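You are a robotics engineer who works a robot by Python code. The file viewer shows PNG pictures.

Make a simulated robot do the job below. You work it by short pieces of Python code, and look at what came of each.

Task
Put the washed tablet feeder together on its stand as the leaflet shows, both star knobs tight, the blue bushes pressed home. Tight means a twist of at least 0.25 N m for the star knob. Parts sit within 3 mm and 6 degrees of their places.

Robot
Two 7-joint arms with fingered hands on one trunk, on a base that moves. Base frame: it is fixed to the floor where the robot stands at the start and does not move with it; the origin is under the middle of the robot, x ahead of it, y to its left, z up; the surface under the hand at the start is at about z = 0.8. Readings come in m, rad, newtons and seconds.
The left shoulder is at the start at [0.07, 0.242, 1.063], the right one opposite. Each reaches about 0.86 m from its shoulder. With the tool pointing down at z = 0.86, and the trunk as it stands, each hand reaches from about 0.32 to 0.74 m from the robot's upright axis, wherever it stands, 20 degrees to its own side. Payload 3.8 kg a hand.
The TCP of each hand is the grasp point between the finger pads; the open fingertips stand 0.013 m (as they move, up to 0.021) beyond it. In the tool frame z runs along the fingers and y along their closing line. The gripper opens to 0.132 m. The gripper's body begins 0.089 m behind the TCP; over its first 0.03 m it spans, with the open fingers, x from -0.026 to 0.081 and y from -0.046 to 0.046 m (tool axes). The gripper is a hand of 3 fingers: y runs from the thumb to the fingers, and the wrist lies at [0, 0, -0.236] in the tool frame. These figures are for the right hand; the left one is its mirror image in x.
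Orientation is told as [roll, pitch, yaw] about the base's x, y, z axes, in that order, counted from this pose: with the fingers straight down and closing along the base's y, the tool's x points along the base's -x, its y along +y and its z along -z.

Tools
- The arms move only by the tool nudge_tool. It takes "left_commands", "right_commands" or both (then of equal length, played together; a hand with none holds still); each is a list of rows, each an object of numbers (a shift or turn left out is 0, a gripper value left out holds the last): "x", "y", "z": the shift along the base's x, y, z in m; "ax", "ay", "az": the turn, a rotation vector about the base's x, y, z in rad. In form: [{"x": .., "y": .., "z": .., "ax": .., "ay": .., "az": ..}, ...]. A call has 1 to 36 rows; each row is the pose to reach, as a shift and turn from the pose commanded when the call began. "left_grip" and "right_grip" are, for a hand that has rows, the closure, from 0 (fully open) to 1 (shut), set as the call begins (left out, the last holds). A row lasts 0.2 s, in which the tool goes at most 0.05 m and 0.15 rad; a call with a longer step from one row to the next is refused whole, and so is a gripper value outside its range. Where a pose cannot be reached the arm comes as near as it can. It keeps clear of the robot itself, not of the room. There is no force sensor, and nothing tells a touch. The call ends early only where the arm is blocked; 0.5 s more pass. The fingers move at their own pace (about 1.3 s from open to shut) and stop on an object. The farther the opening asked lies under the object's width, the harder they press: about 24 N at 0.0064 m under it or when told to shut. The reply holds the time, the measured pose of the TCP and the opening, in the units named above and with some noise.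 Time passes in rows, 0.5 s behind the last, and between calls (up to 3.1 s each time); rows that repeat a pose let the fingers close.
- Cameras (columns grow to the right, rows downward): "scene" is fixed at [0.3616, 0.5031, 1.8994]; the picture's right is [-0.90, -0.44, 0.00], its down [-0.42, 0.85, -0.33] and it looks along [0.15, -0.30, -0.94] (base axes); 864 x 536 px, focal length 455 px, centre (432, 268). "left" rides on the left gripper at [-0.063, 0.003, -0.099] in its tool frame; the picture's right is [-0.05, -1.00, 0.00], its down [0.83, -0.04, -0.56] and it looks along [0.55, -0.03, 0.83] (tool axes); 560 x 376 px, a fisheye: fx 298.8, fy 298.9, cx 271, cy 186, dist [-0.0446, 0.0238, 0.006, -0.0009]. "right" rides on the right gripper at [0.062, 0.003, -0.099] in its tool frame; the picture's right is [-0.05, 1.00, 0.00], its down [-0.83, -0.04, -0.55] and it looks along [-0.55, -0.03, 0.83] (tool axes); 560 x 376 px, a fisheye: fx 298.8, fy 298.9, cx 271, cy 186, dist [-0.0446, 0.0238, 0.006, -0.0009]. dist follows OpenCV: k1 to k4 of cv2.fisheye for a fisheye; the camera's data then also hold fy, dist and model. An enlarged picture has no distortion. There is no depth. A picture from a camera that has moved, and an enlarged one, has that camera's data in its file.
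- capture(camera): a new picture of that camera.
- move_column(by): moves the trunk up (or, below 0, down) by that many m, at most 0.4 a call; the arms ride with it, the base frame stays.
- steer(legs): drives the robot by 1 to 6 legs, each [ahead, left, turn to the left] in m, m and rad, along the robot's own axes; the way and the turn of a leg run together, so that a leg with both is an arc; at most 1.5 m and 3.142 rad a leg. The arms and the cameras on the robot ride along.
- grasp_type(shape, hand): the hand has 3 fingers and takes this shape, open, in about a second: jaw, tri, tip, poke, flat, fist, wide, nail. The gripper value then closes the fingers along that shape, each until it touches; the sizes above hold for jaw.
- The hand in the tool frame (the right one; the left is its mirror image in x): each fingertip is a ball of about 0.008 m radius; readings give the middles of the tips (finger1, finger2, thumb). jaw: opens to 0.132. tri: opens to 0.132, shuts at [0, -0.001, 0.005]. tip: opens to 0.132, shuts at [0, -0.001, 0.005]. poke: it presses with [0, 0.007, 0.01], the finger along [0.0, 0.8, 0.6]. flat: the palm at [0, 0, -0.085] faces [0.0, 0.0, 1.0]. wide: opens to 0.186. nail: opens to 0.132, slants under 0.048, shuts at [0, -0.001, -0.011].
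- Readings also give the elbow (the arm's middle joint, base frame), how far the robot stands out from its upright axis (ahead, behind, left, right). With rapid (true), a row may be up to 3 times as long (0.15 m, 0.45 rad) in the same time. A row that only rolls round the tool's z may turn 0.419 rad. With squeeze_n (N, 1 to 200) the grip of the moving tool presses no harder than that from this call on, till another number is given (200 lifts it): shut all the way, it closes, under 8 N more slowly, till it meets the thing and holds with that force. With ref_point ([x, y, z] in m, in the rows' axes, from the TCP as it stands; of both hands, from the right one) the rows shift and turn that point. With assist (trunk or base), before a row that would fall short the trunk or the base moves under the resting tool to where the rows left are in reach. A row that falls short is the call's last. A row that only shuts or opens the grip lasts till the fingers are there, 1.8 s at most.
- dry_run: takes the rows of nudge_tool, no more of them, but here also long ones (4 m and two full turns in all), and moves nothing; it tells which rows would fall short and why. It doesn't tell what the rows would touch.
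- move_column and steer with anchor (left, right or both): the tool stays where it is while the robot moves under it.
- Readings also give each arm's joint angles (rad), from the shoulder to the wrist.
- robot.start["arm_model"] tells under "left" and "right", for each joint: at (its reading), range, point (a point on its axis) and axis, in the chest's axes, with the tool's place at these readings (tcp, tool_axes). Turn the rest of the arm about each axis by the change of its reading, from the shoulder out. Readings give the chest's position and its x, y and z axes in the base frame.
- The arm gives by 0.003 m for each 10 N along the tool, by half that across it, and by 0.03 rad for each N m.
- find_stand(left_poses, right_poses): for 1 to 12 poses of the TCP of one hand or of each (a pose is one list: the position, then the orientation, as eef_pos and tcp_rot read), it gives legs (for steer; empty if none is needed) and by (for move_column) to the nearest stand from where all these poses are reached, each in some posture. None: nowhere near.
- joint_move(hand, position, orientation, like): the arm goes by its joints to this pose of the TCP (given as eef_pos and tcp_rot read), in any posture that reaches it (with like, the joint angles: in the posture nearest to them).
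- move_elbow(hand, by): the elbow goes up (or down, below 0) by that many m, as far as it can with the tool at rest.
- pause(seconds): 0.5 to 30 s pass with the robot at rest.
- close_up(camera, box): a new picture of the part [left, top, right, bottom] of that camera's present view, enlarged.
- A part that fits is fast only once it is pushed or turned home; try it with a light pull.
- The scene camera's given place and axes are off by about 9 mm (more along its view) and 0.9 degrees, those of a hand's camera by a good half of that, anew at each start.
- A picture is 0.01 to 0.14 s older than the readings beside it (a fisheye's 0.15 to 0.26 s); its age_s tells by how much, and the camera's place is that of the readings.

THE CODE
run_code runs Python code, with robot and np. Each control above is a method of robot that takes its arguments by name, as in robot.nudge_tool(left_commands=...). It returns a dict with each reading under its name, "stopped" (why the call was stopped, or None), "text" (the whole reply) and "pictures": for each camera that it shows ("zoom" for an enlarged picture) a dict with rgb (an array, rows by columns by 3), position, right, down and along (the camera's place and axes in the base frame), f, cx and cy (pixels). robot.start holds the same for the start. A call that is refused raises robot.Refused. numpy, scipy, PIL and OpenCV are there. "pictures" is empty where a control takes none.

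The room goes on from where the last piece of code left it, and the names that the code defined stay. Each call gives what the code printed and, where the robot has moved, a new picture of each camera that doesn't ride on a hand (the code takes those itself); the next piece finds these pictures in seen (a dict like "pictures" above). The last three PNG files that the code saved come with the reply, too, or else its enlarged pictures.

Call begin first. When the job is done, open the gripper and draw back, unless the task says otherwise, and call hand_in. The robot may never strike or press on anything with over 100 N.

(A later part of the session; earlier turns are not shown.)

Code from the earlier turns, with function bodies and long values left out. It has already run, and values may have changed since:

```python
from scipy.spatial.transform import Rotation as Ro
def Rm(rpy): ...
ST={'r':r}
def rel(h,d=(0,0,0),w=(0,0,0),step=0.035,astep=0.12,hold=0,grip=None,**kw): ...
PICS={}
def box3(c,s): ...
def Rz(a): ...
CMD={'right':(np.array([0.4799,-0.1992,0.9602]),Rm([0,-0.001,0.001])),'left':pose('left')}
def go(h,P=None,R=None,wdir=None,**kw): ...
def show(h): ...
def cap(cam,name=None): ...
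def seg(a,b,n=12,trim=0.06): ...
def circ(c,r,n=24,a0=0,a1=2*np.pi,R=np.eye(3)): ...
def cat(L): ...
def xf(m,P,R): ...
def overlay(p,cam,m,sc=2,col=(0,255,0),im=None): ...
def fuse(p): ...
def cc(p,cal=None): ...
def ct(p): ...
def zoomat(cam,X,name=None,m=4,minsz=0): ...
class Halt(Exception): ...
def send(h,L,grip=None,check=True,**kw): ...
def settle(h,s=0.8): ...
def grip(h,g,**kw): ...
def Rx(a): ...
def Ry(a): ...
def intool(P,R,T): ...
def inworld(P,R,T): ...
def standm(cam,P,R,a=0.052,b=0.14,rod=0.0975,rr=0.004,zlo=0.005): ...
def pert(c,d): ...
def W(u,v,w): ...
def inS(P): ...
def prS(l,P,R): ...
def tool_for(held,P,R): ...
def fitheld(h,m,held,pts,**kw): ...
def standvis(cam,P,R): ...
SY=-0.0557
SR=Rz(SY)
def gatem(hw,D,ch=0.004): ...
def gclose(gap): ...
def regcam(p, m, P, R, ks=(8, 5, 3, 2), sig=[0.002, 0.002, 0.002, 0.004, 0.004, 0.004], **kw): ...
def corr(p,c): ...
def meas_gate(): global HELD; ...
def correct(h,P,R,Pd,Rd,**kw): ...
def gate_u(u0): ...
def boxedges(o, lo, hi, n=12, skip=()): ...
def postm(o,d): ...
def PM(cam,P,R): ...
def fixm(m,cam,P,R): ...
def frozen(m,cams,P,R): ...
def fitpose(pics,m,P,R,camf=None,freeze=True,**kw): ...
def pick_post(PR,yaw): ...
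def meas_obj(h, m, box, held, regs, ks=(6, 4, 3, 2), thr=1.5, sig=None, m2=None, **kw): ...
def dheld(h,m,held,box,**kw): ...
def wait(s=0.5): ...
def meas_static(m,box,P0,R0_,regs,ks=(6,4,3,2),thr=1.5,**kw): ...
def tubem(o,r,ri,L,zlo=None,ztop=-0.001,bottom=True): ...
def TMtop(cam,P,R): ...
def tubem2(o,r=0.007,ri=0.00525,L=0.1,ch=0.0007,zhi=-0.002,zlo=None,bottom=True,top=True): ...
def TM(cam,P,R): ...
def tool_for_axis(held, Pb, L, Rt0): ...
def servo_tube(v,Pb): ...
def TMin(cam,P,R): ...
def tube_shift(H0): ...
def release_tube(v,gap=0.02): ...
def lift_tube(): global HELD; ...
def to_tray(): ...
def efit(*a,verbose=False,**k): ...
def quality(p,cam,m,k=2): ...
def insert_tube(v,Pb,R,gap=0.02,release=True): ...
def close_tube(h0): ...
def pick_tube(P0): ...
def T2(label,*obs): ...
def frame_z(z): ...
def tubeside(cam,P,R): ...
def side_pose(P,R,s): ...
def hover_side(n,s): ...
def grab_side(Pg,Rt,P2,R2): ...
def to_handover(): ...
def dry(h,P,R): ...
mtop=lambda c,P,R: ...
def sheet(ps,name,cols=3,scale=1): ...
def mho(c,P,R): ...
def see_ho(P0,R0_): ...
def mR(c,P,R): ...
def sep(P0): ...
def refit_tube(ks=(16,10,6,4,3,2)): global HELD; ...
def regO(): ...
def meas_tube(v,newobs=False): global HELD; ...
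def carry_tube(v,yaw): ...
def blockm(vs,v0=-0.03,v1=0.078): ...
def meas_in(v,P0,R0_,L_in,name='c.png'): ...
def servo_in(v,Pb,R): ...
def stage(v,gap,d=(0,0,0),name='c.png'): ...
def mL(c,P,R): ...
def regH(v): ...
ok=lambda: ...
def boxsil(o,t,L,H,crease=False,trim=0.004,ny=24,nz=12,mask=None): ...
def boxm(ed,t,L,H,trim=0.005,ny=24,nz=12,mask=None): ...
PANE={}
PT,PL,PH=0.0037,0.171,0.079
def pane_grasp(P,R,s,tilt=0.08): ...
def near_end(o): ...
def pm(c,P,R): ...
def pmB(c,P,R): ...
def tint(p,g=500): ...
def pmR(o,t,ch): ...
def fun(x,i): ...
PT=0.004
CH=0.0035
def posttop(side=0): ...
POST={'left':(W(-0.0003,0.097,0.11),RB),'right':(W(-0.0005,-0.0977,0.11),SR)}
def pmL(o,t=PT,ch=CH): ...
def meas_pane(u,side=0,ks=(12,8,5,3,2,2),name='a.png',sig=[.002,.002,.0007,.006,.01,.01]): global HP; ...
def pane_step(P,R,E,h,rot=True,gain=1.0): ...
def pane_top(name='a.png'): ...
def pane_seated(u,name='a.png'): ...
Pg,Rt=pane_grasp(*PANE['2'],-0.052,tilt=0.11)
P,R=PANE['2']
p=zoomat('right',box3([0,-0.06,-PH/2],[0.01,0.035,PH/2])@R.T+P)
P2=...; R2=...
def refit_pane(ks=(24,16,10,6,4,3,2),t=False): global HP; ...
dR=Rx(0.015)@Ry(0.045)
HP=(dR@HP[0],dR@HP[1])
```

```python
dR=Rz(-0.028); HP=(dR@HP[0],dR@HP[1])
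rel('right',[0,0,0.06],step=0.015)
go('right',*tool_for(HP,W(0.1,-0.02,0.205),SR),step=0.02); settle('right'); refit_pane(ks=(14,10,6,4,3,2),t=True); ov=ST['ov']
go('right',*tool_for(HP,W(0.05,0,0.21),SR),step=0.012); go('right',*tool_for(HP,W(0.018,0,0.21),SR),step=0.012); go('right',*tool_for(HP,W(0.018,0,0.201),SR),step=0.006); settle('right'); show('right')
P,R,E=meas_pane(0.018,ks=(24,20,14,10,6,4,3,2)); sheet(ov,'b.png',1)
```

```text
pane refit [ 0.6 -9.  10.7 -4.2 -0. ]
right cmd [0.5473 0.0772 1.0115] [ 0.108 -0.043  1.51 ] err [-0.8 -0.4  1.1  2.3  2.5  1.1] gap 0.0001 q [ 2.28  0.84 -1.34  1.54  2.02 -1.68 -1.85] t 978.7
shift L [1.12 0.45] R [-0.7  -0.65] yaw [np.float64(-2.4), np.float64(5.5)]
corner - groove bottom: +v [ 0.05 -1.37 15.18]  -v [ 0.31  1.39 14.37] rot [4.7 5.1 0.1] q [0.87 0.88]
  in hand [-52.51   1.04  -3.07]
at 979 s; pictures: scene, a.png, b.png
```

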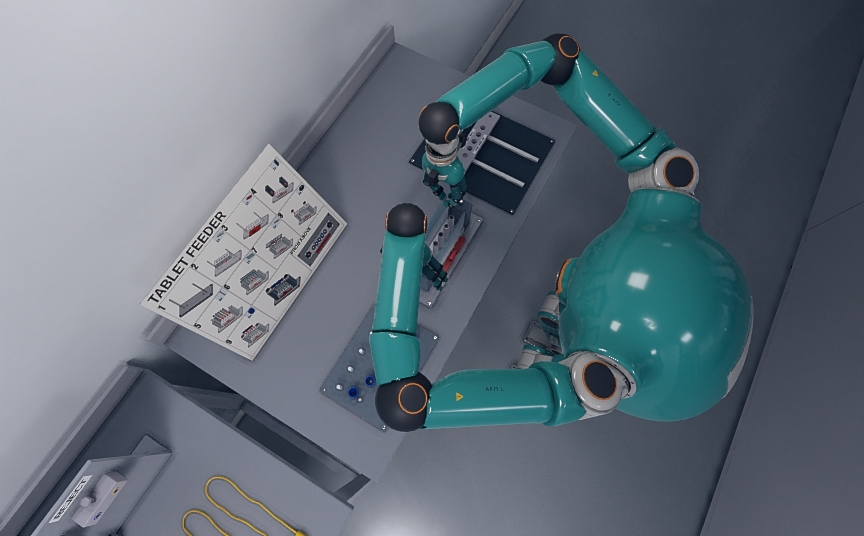

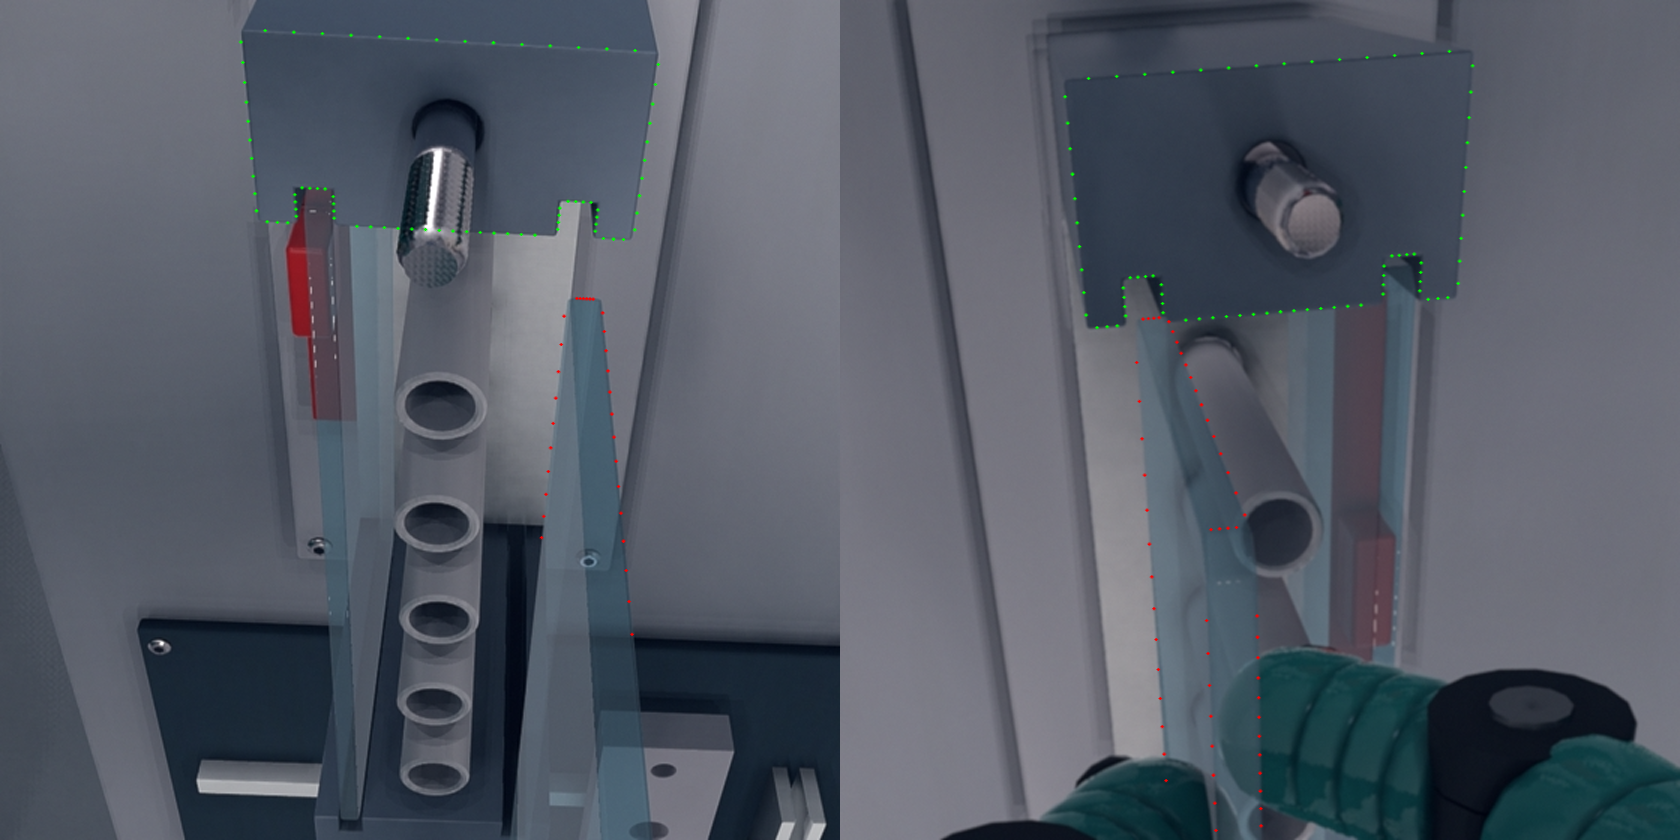

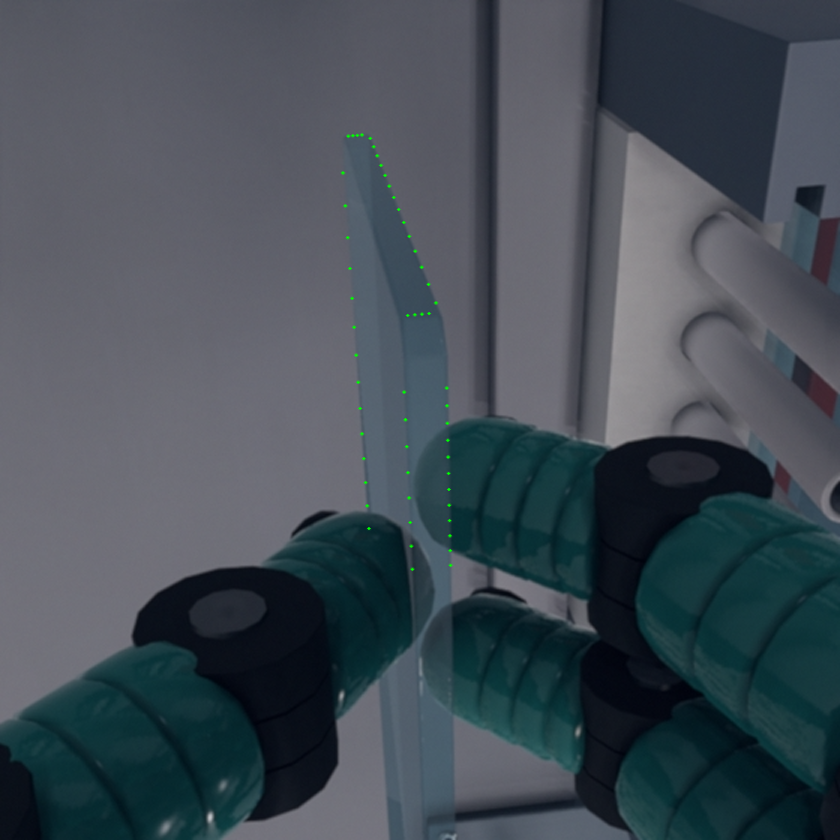

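```python
pane_step(P,R,E,0.003,rot=False); P,R,E=meas_pane(0.018,1)
for it in range(4):
    pane_step(P,R,E,0.0008,rot=abs(E['left'][0]-E['right'][0])>0.0008,gain=0.8); P,R,E=meas_pane(0.018,1)
    if max(abs(E['left'][0]),abs(E['right'][0]))<0.00045: break
else: raise Halt('not centred')
pane_step(P,R,E,-0.005,rot=False,gain=0.5); P,R,E=meas_pane(0.018,1,name='b.png')
```

```text
shift L [1.22 0.58] R [-0.03 -0.21] yaw [np.float64(-3.4), np.float64(4.4)]
corner - groove bottom: +v [-0.19 -1.66  3.33]  -v [-0.07  1.1   2.44] rot [ 5.2  5.8 -0.5] q [0.8  0.89]
  in hand [-52.33   0.92  -3.75]
shift L [1.23 0.57] R [-0.52 -0.31] yaw [np.float64(-3.2), np.float64(3.8)]
corner - groove bottom: +v [-0.27 -1.38  1.75]  -v [-0.17  1.4   0.61] rot [ 6.7  8.5 -0.6] q [0.83 0.89]
  in hand [-52.38   0.94  -3.58]
shift L [1.17 0.43] R [-0.37 -0.15] yaw [np.float64(-3.8), np.float64(5.7)]
corner - groove bottom: +v [-0.03 -1.19 -4.66]  -v [ 0.    1.55 -5.99] rot [ 7.8  7.5 -1.1] q [0.93 0.8 ]
  in hand [-52.54   0.85  -3.02]
at 983 s; pictures: scene, a.png, b.png
```

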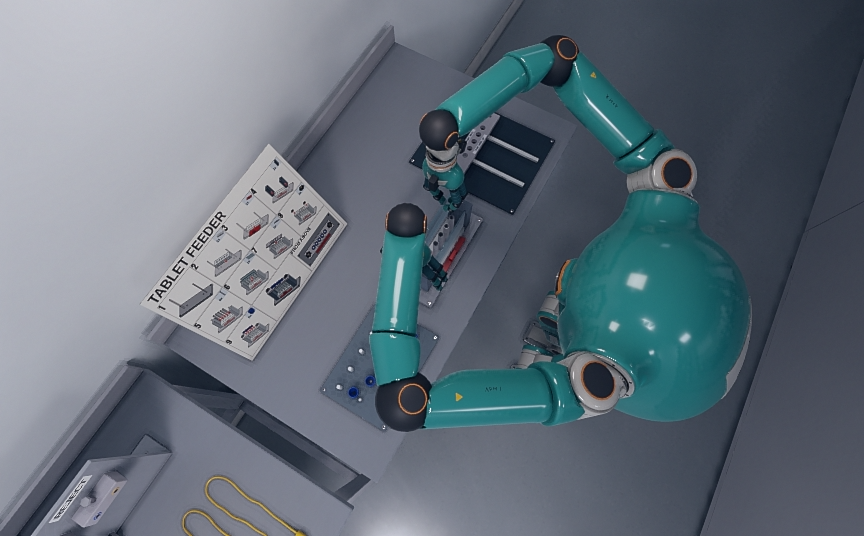

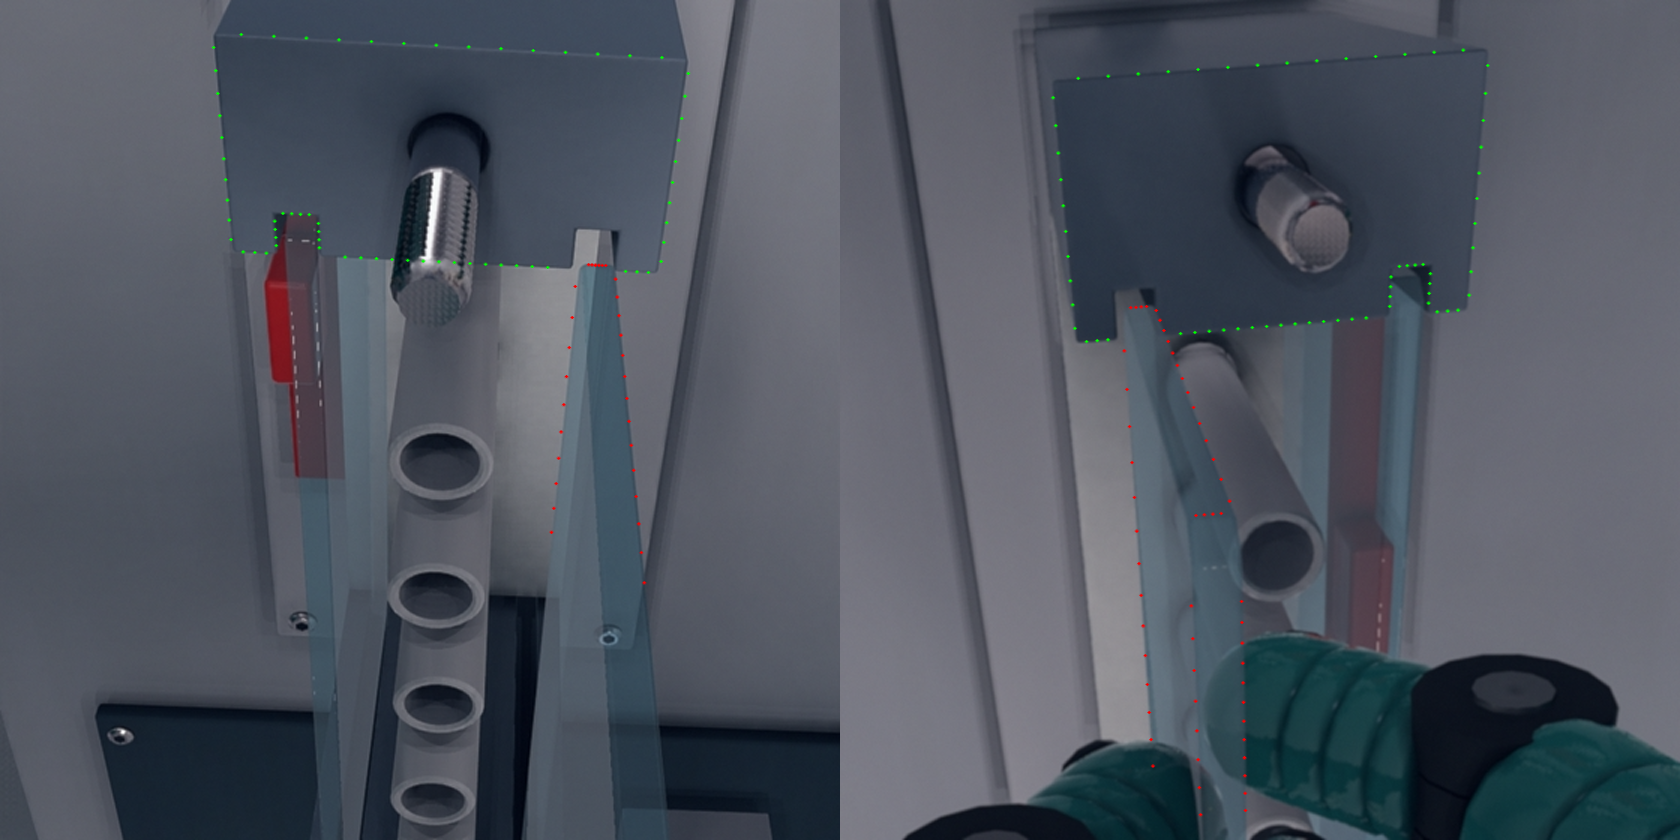

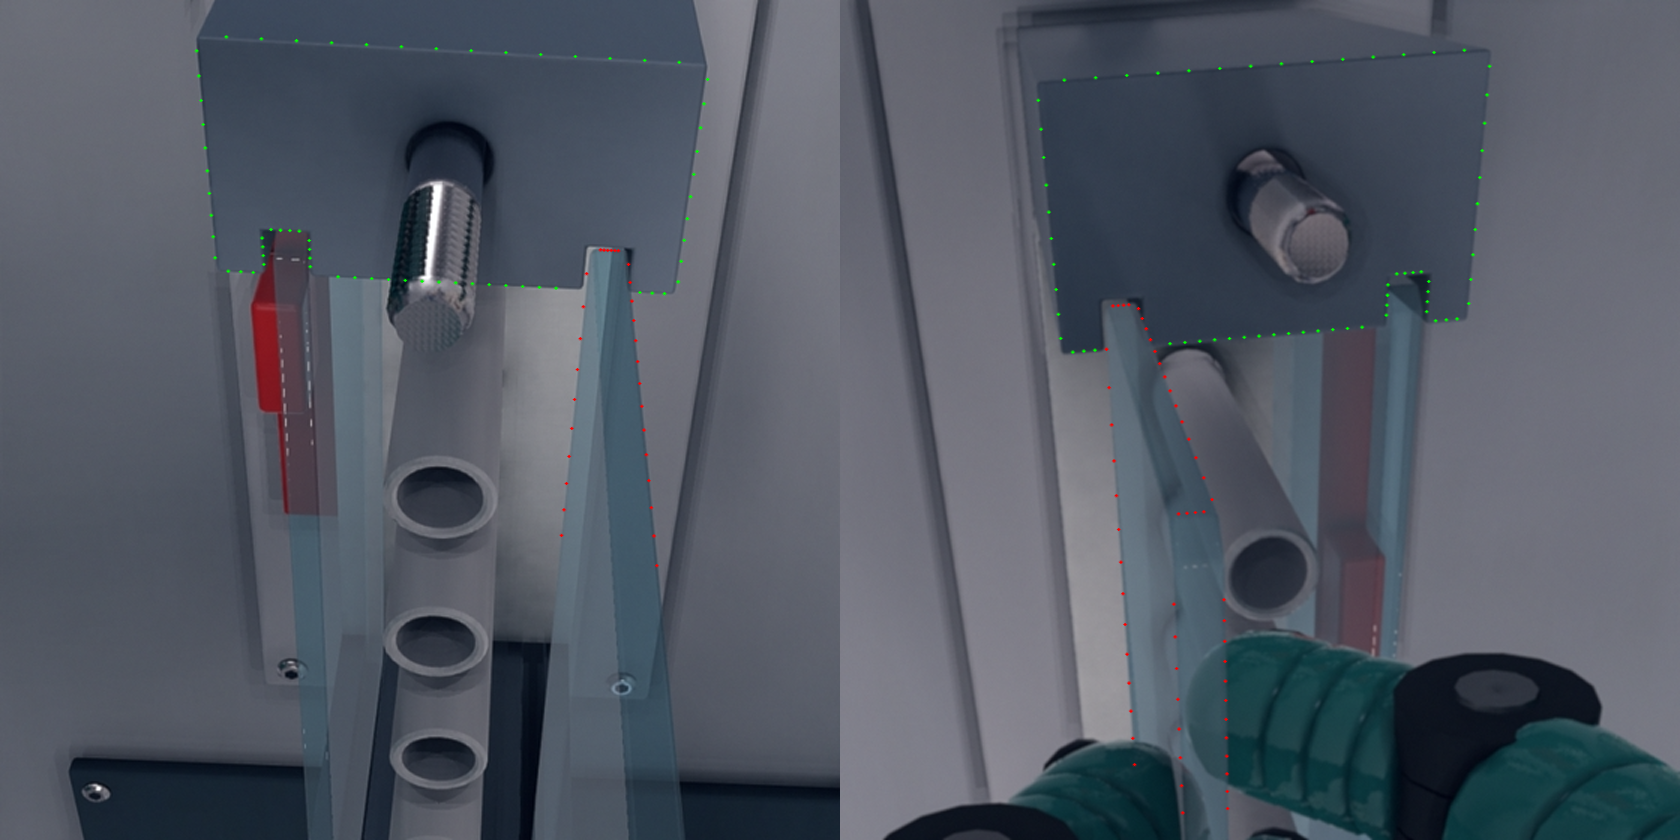

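```python
rel('right',SR@[-0.0003,0,-0.0495],step=0.004); wait(0.6); pane_top('b.png')
print(grip('right',gclose(0.011))); wait(0.8); print(ST['r']['right_finger_gap'],np.ravel(ST['r']['right_fingertips']))
pane_seated(0.018)
```

```text
expected top [ 18.3676  -0.5236 133.6596] [-0.   1.   0.5  3.3  1.5  4.1]
(0.0096, array([[ 0.0122,  0.0124,  0.0051],
       [-0.0118,  0.0126,  0.0065],
       [ 0.0002, -0.0144,  0.0039]]))
0.0103 [ 0.0124  0.0138  0.0058 -0.0118  0.0126  0.0065  0.0002 -0.0144  0.0039]
at 989 s; pictures: scene, b.png, a.png
```

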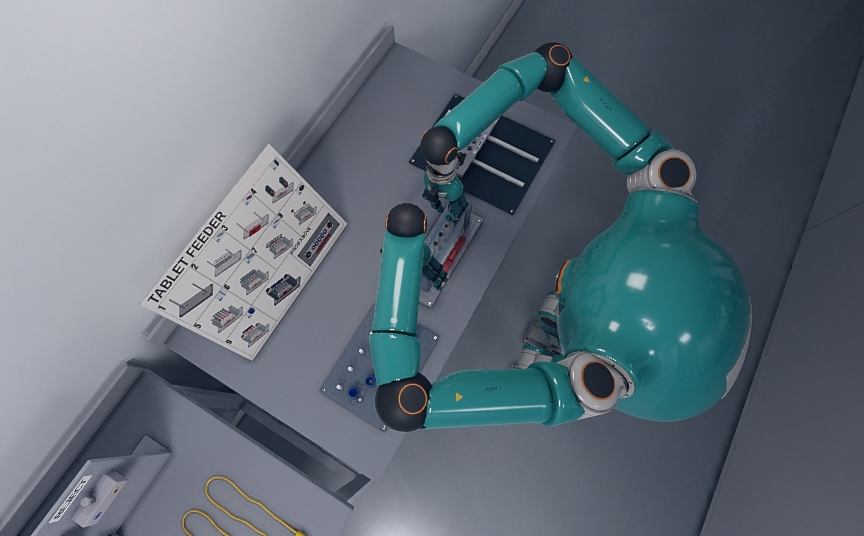

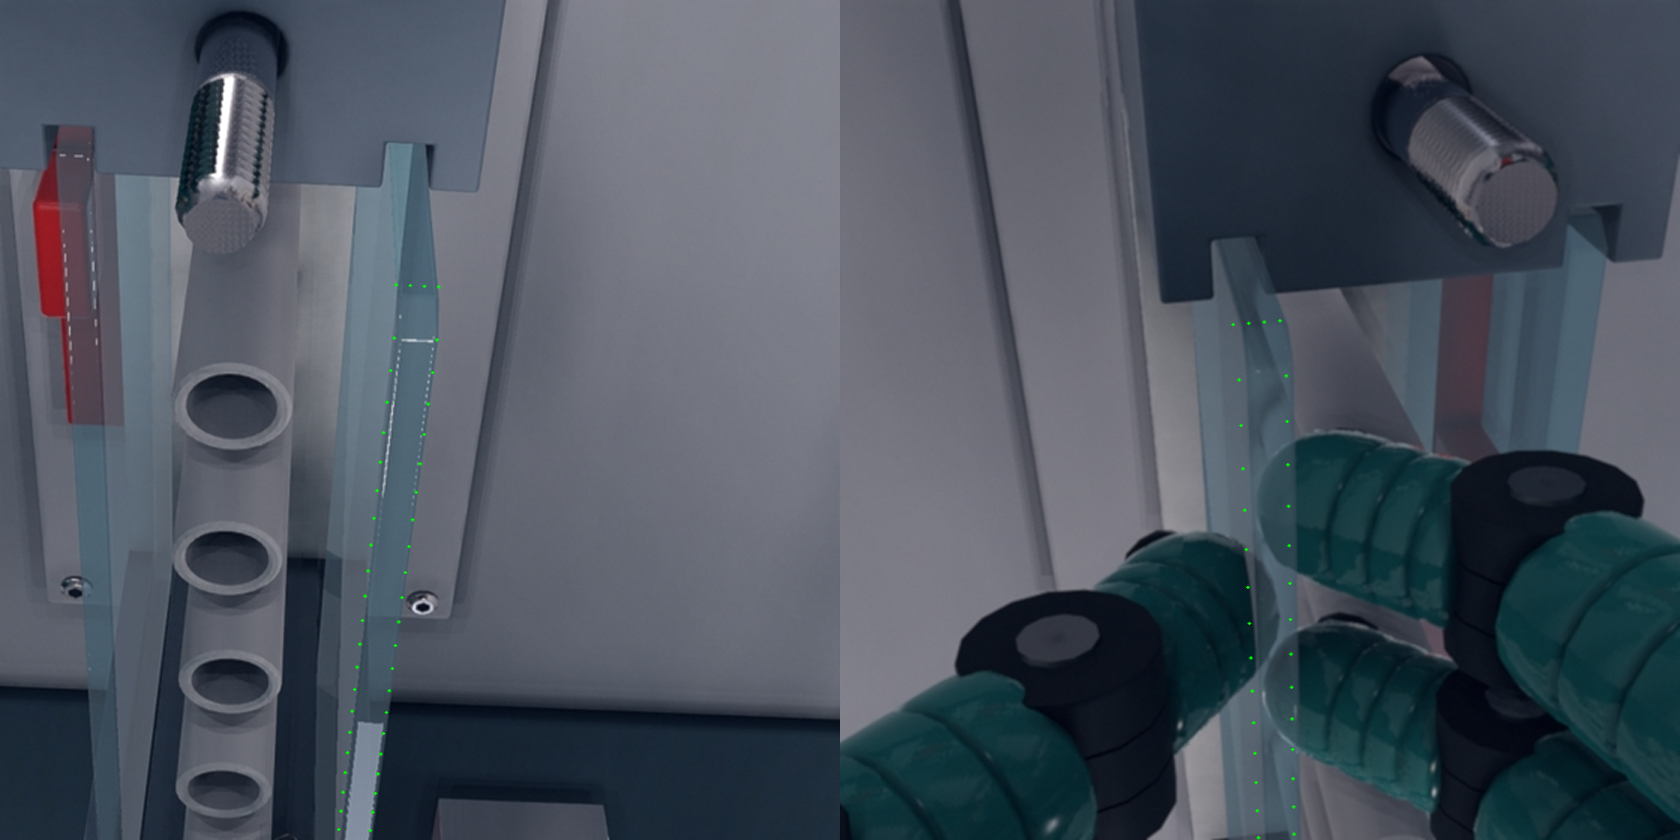

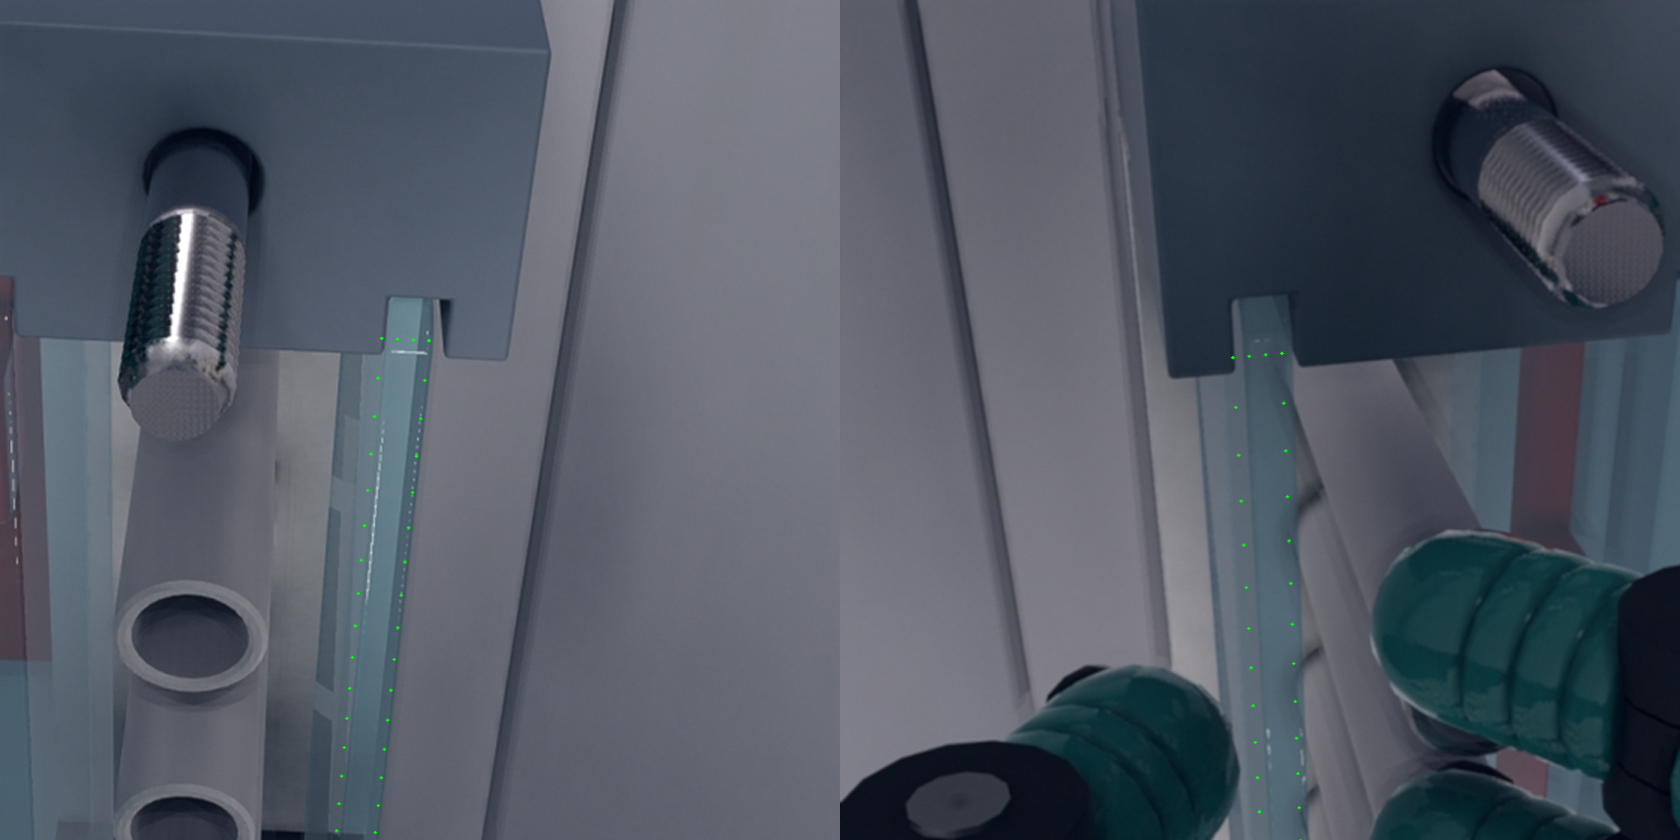

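```python
rel('right',[0,0,0.04],step=0.01); go('right',W(0,-0.05,0.175),[0,0,SY+np.pi/2],grip=0.0); go('left',W(0,0.095,0.16)); wait(1.2); settle('right')
def tubetops(name='a.png',T0=None):
    ps={};C={}
    for h,sg in(('left',1),('right',-1)):
        p=zoomat(h,box3(W(0,sg*0.095,0.11),[0.027,0.017,0])); Pp,Rp=fitpose([p],posttop(),*POST[h],free=(0,1,5),ks=(8,5,3,2),thr=1.5); print(h,((Pp-POST[h][0])*1000).round(2)); C[h]=(np.eye(3),POST[h][0]-Pp)
        ps[h]=zoomat(h,box3(W(0,0,0.116),[0.012,0.062,0]))
    pl=list(ps.values()); cs={id(p):corr(p,C[h]) for h,p in ps.items()}; ims=[None,None]; out=[]
    for k,v in enumerate((-0.052,-0.026,0,0.026,0.052)):
        def m(c,P,R):
            o=c['position']-P; a0=np.arctan2(o[1],o[0]); return cat([circ([0,0,0],0.00525,28),circ([0,0,-0.0007],0.007,12,a0+np.pi/2,a0+1.5*np.pi)])
        P0=W(0,v,0.116) if T0 is None else T0[k]
        P,_=fitpose(pl,m,P0,np.eye(3),free=(0,1,2),ks=(12,8,5,3,2),thr=1.5,camf=lambda p:cs[id(p)]); out.append(P)
        print(v,((inS(P)-[0,v,0])*1000).round(2),[round(quality(p,cs[id(p)],xf(m(cs[id(p)],P,0),P,np.eye(3))),2) for p in pl])
        ims=[overlay(p,cs[id(p)],xf(m(cs[id(p)],P,0),P,np.eye(3)),sc=1.5,im=im) for p,im in zip(pl,ims)]
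    sheet(ims,name,2); return out
TT=tubetops()
```

```text
left [0.88 0.27 0.  ]
right [-0.49  0.06  0.  ]
-0.052 [  0.09   0.11 116.32] [0.3, 0.65]
-0.026 [ -0.26   0.18 115.78] [0.8, 0.8]
0 [  0.29   0.3  115.82] [0.75, 0.82]
0.026 [ -0.47  -0.24 115.86] [0.75, 0.78]
0.052 [ -0.31   0.39 115.9 ] [0.82, 0.78]
at 993 s; pictures: scene, a.png
```

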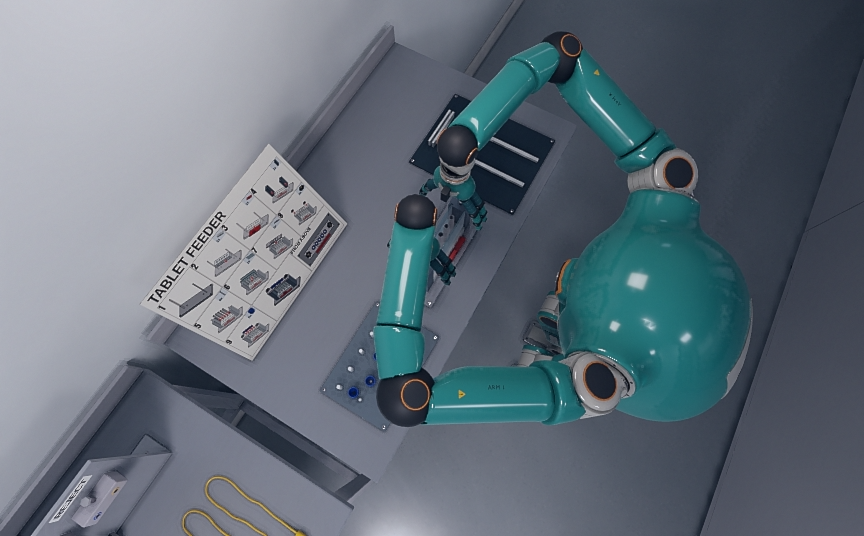

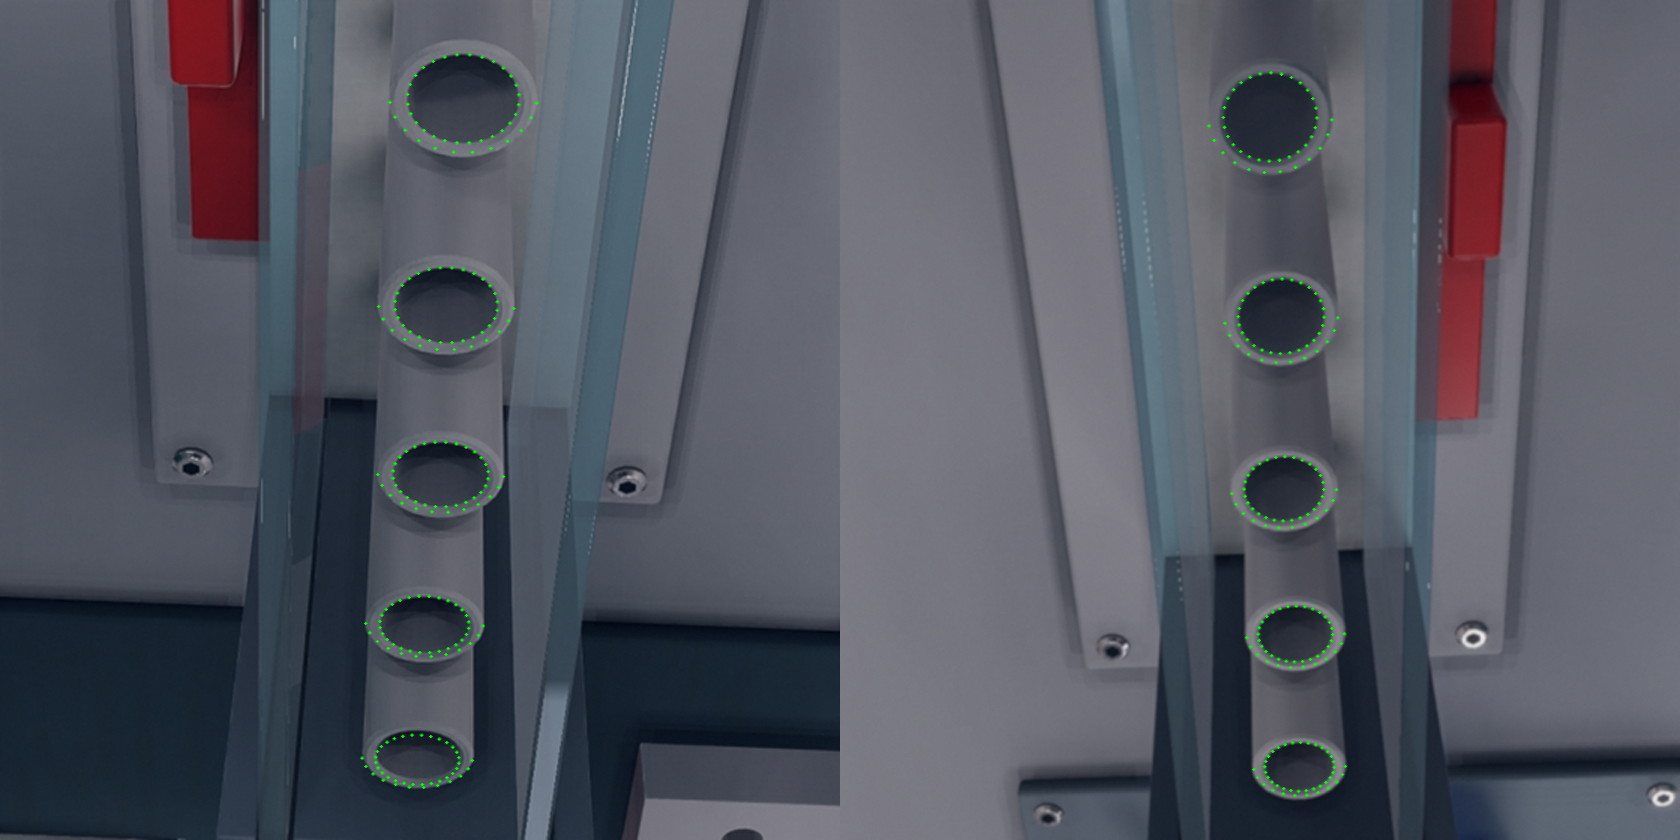

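```python
rel('right',[0,0,0.05]); TP0=np.array([0.592,-0.2036,0.828]); TPB=box3([0,0,-0.006],[0.026,0.115,0.008])
for k,(Pv,yw) in enumerate([([0.592,-0.265,0.93],SY+np.pi/2),([0.58,-0.22,0.92],SY+0.7),([0.565,-0.2,0.90],SY)]):
    go('right',Pv,[0,0,yw]); settle('right'); zoomat('right',TPB@SR.T+TP0,'tq%d'%k)
def platem(o,d,lower=True,holes=(-2,-1,0,1,2)):
    a,b,t,rr,rh,pr_=d
    L=[seg([s*a,-b,0],[s*a,b,0],30,0.03) for s in(1,-1)]+[seg([-a,s*b,0],[a,s*b,0],10,0.1) for s in(1,-1)]
    L+=[circ([0,s*pr_,0],rr,20) for s in(1,-1)]+[circ([0,0.026*k,0],rh,24) for k in holes]
    if lower:
        for s in(1,-1):
            if s*o[0]>a+0.02: L.append(seg([s*a,-b,-t],[s*a,b,-t],20,0.03))
            if s*o[1]>b+0.02: L.append(seg([-a,s*b,-t],[a,s*b,-t],8,0.1))
    return cat(L)
ps=[PICS['tq%d'%k] for k in range(3)]; cams=[cc(p) for p in ps]; d0=np.array([0.024,0.112,0.012,0.0045,0.0075,0.097]); os_=[SR.T@(c['position']-TP0) for c in cams]
def fun(x,i): return cams[i],xf(platem(os_[i],d0+x[6:]),TP0+x[:3],Ro.from_rotvec(x[3:6]).as_matrix()@SR)
x=efit(ps,fun,np.zeros(12),ks=(10,8,5,3,2,2),thr=1.5,verbose=True); print(x[:6]*1000,(d0+x[6:])*1000)
sheet([overlay(p,*fun(x,i),sc=1.5) for i,p in enumerate(ps)],'a.png',2,1); TPP=(TP0+x[:3],Ro.from_rotvec(x[3:6]).as_matrix()@SR); TD=d0+x[6:]
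```

```text
efit used [239, 259, 256] of 240 med 0.4
[-0.6214 -0.3648  1.1475 -5.8856 -1.7492 -2.2454] [ 23.8671 111.8265  13.5787   4.4656   7.4514  96.8368]
at 1002 s; pictures: scene, a.png
```

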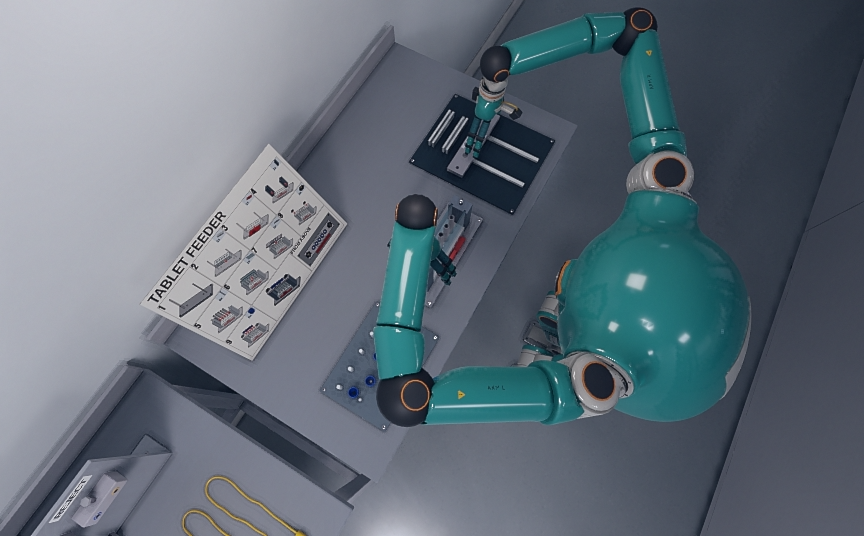

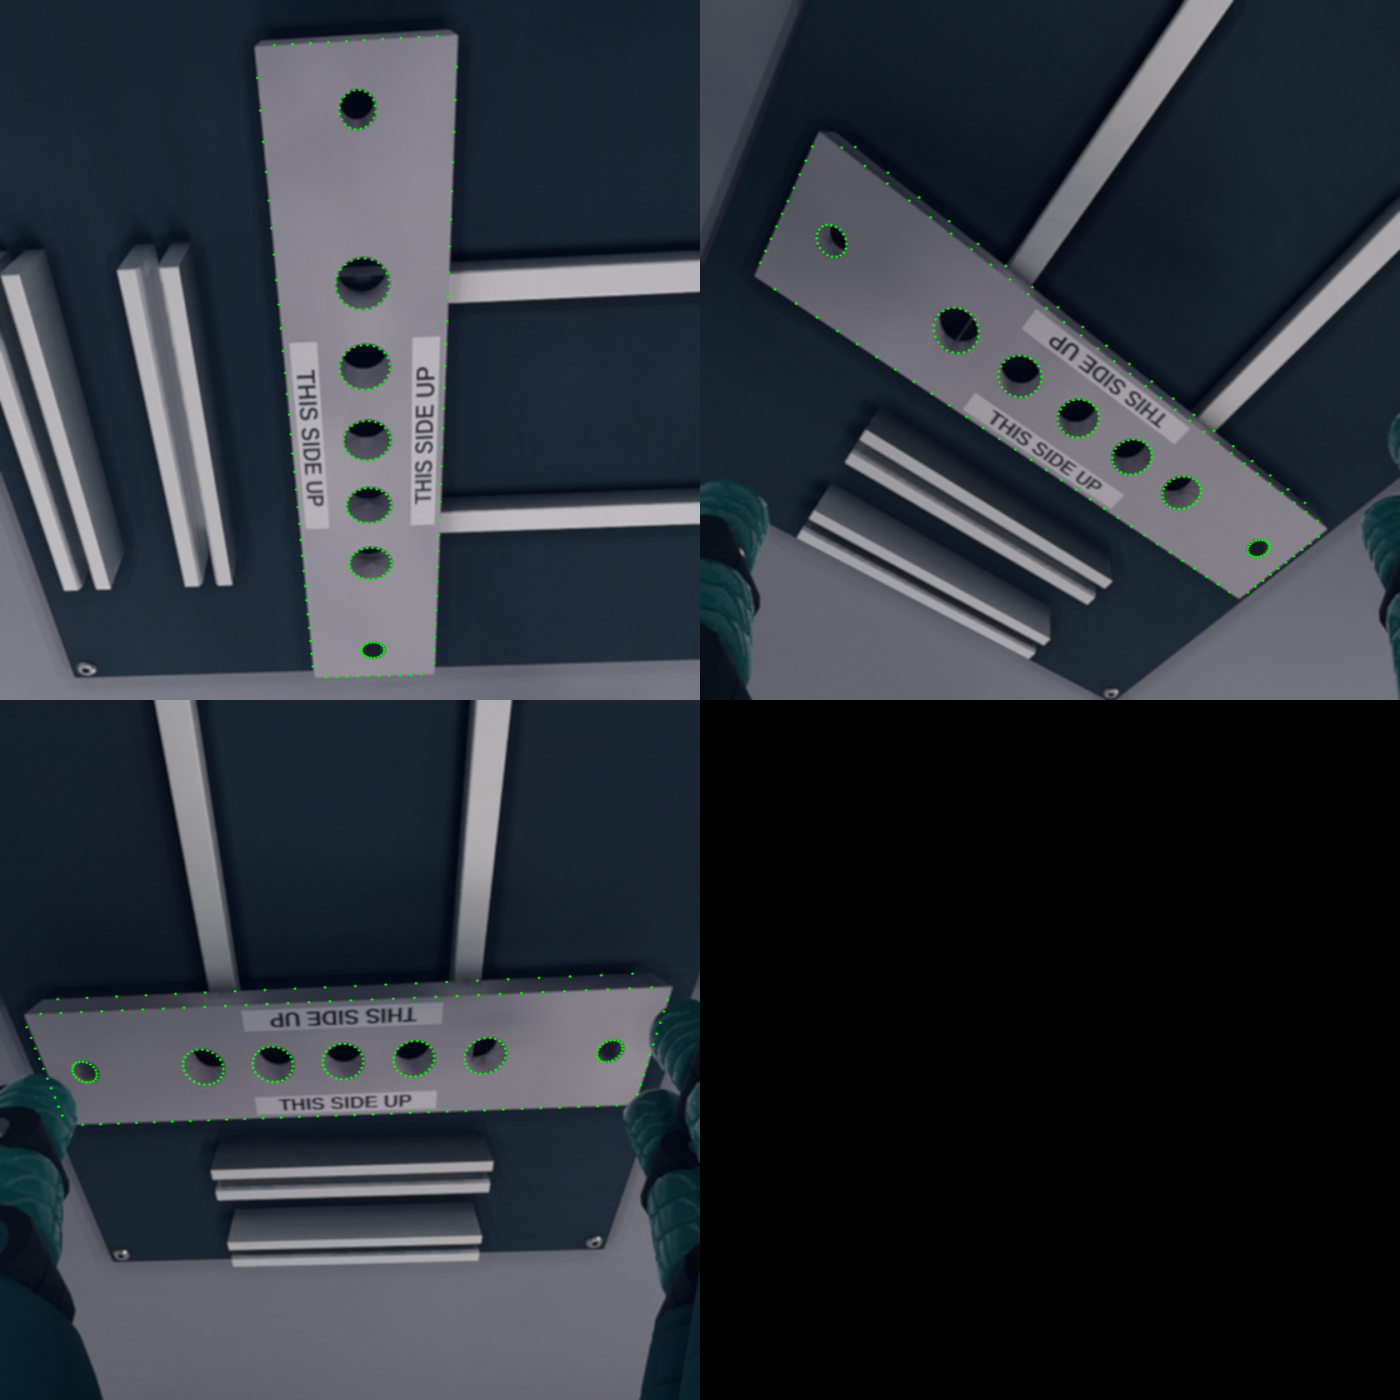

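```python
TD=np.array([0.024,0.112,0.013,0.0045,0.0075,0.097]); TPP=(TPP[0]-[0,0,0.0003],Rz(SY-0.002))
Rt=TPP[1]@Rm([0,0,np.pi/2])@Rx(-0.02); Pg=TPP[0]+[0,0,-0.006]-Rt@[0,-0.0003,0.0042]
go('right',Pg+[0,0,0.07],Rt,grip=gclose(0.057)); wait(1.2); go('right',Pg+[0,0,0.02],step=0.015); settle('right'); show('right')
def TPm(c,P,R): return platem(R.T@(c['position']-P),TD)
p=zoomat('right',TPB@TPP[1].T+TPP[0]); P,R=fitpose([p],TPm,*TPP,free=(0,1,5),ks=(8,5,3,2),thr=1.5); h=intool(P,R,fuse(p)); print(h[0]*1000,(P-TPP[0])*1000,Ro.from_matrix(R@TPP[1].T).as_rotvec()*1000)
sheet(ST['ov']+[cap('right')],'a.png',2)
```

```text
right cmd [ 0.5912 -0.204   0.8471] [0.02  0.    1.513] err [-0.2 -0.2  1.  -2.1 -1.9 -2.1] gap 0.0565 q [ 1.92  1.42 -1.5   1.72  1.74 -1.4  -2.37] t 1008.7
[-0.9678 -1.0447 18.6841] [0.1889 0.9683 0.    ] [0.     0.     2.0664]
at 1009 s; pictures: scene, a.png
```

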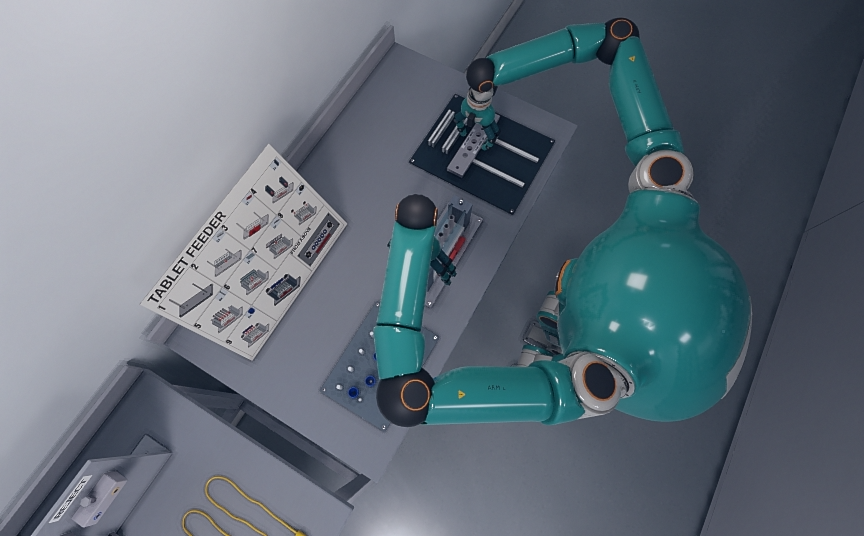

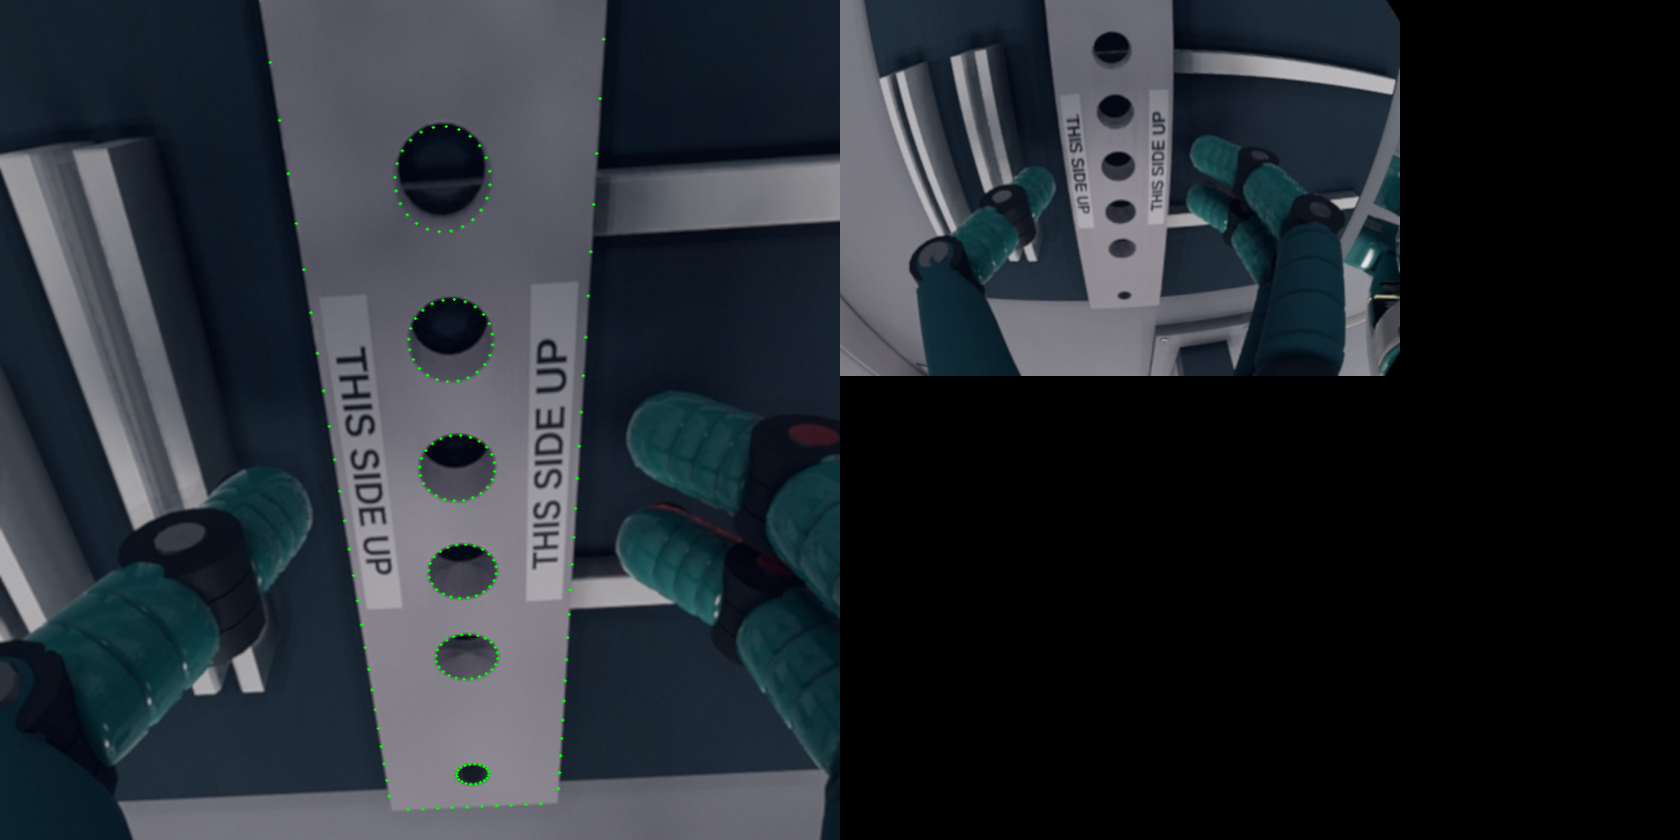

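```python
grip('right',gclose(0.0535))
rel('right',CMD['right'][1]@[-0.0005,-0.0006,0]+[0,0,-0.0195],step=0.005); wait(0.5)
print(grip('right',1.0)); wait(1.0); print(ST['r']['right_finger_gap'],np.ravel(ST['r']['right_fingertips']))
HT=intool(P,R,CMD['right'])
HT=dheld('right',TPm,HT,TPB,ks=(12,8,5,3,2),thr=1.5); ov=ST['ov']
rel('right',[0,0,0.03],step=0.005); settle('right')
HT=dheld('right',TPm,HT,TPB,ks=(16,12,8,5,3,2),thr=1.5); print(HT); sheet(ov+ST['ov'],'a.png',2)
```

```text
(0.0434, array([[ 0.0116,  0.0286,  0.0054],
       [-0.0119,  0.0301,  0.0047],
       [ 0.0005, -0.0306,  0.0034]]))
0.0434 [ 0.0116  0.0286  0.0054 -0.0126  0.0291  0.0048  0.0005 -0.0306  0.0034]
   shift in hand [ 0.    0.41 -0.39] [ 1.7  1.5 -1.3] err [ 0.  -0.1 -0.2 -1.1 -0.9 -4.1] [ 0.7 -0.2  0.4]
   shift in hand [0.02 0.05 0.21] [ 5.1  0.4 -0.6] err [-0.3 -1.4 -0.1 -2.2 -2.9 -3.1] [0.7 0.3 0.9]
(array([-0.0005,  0.0007, -0.0015]), array([[-0.004 , -1.    , -0.0018],
       [-0.9996,  0.0039,  0.0267],
       [-0.0267,  0.0019, -0.9996]]))
at 1015 s; pictures: scene, a.png
```

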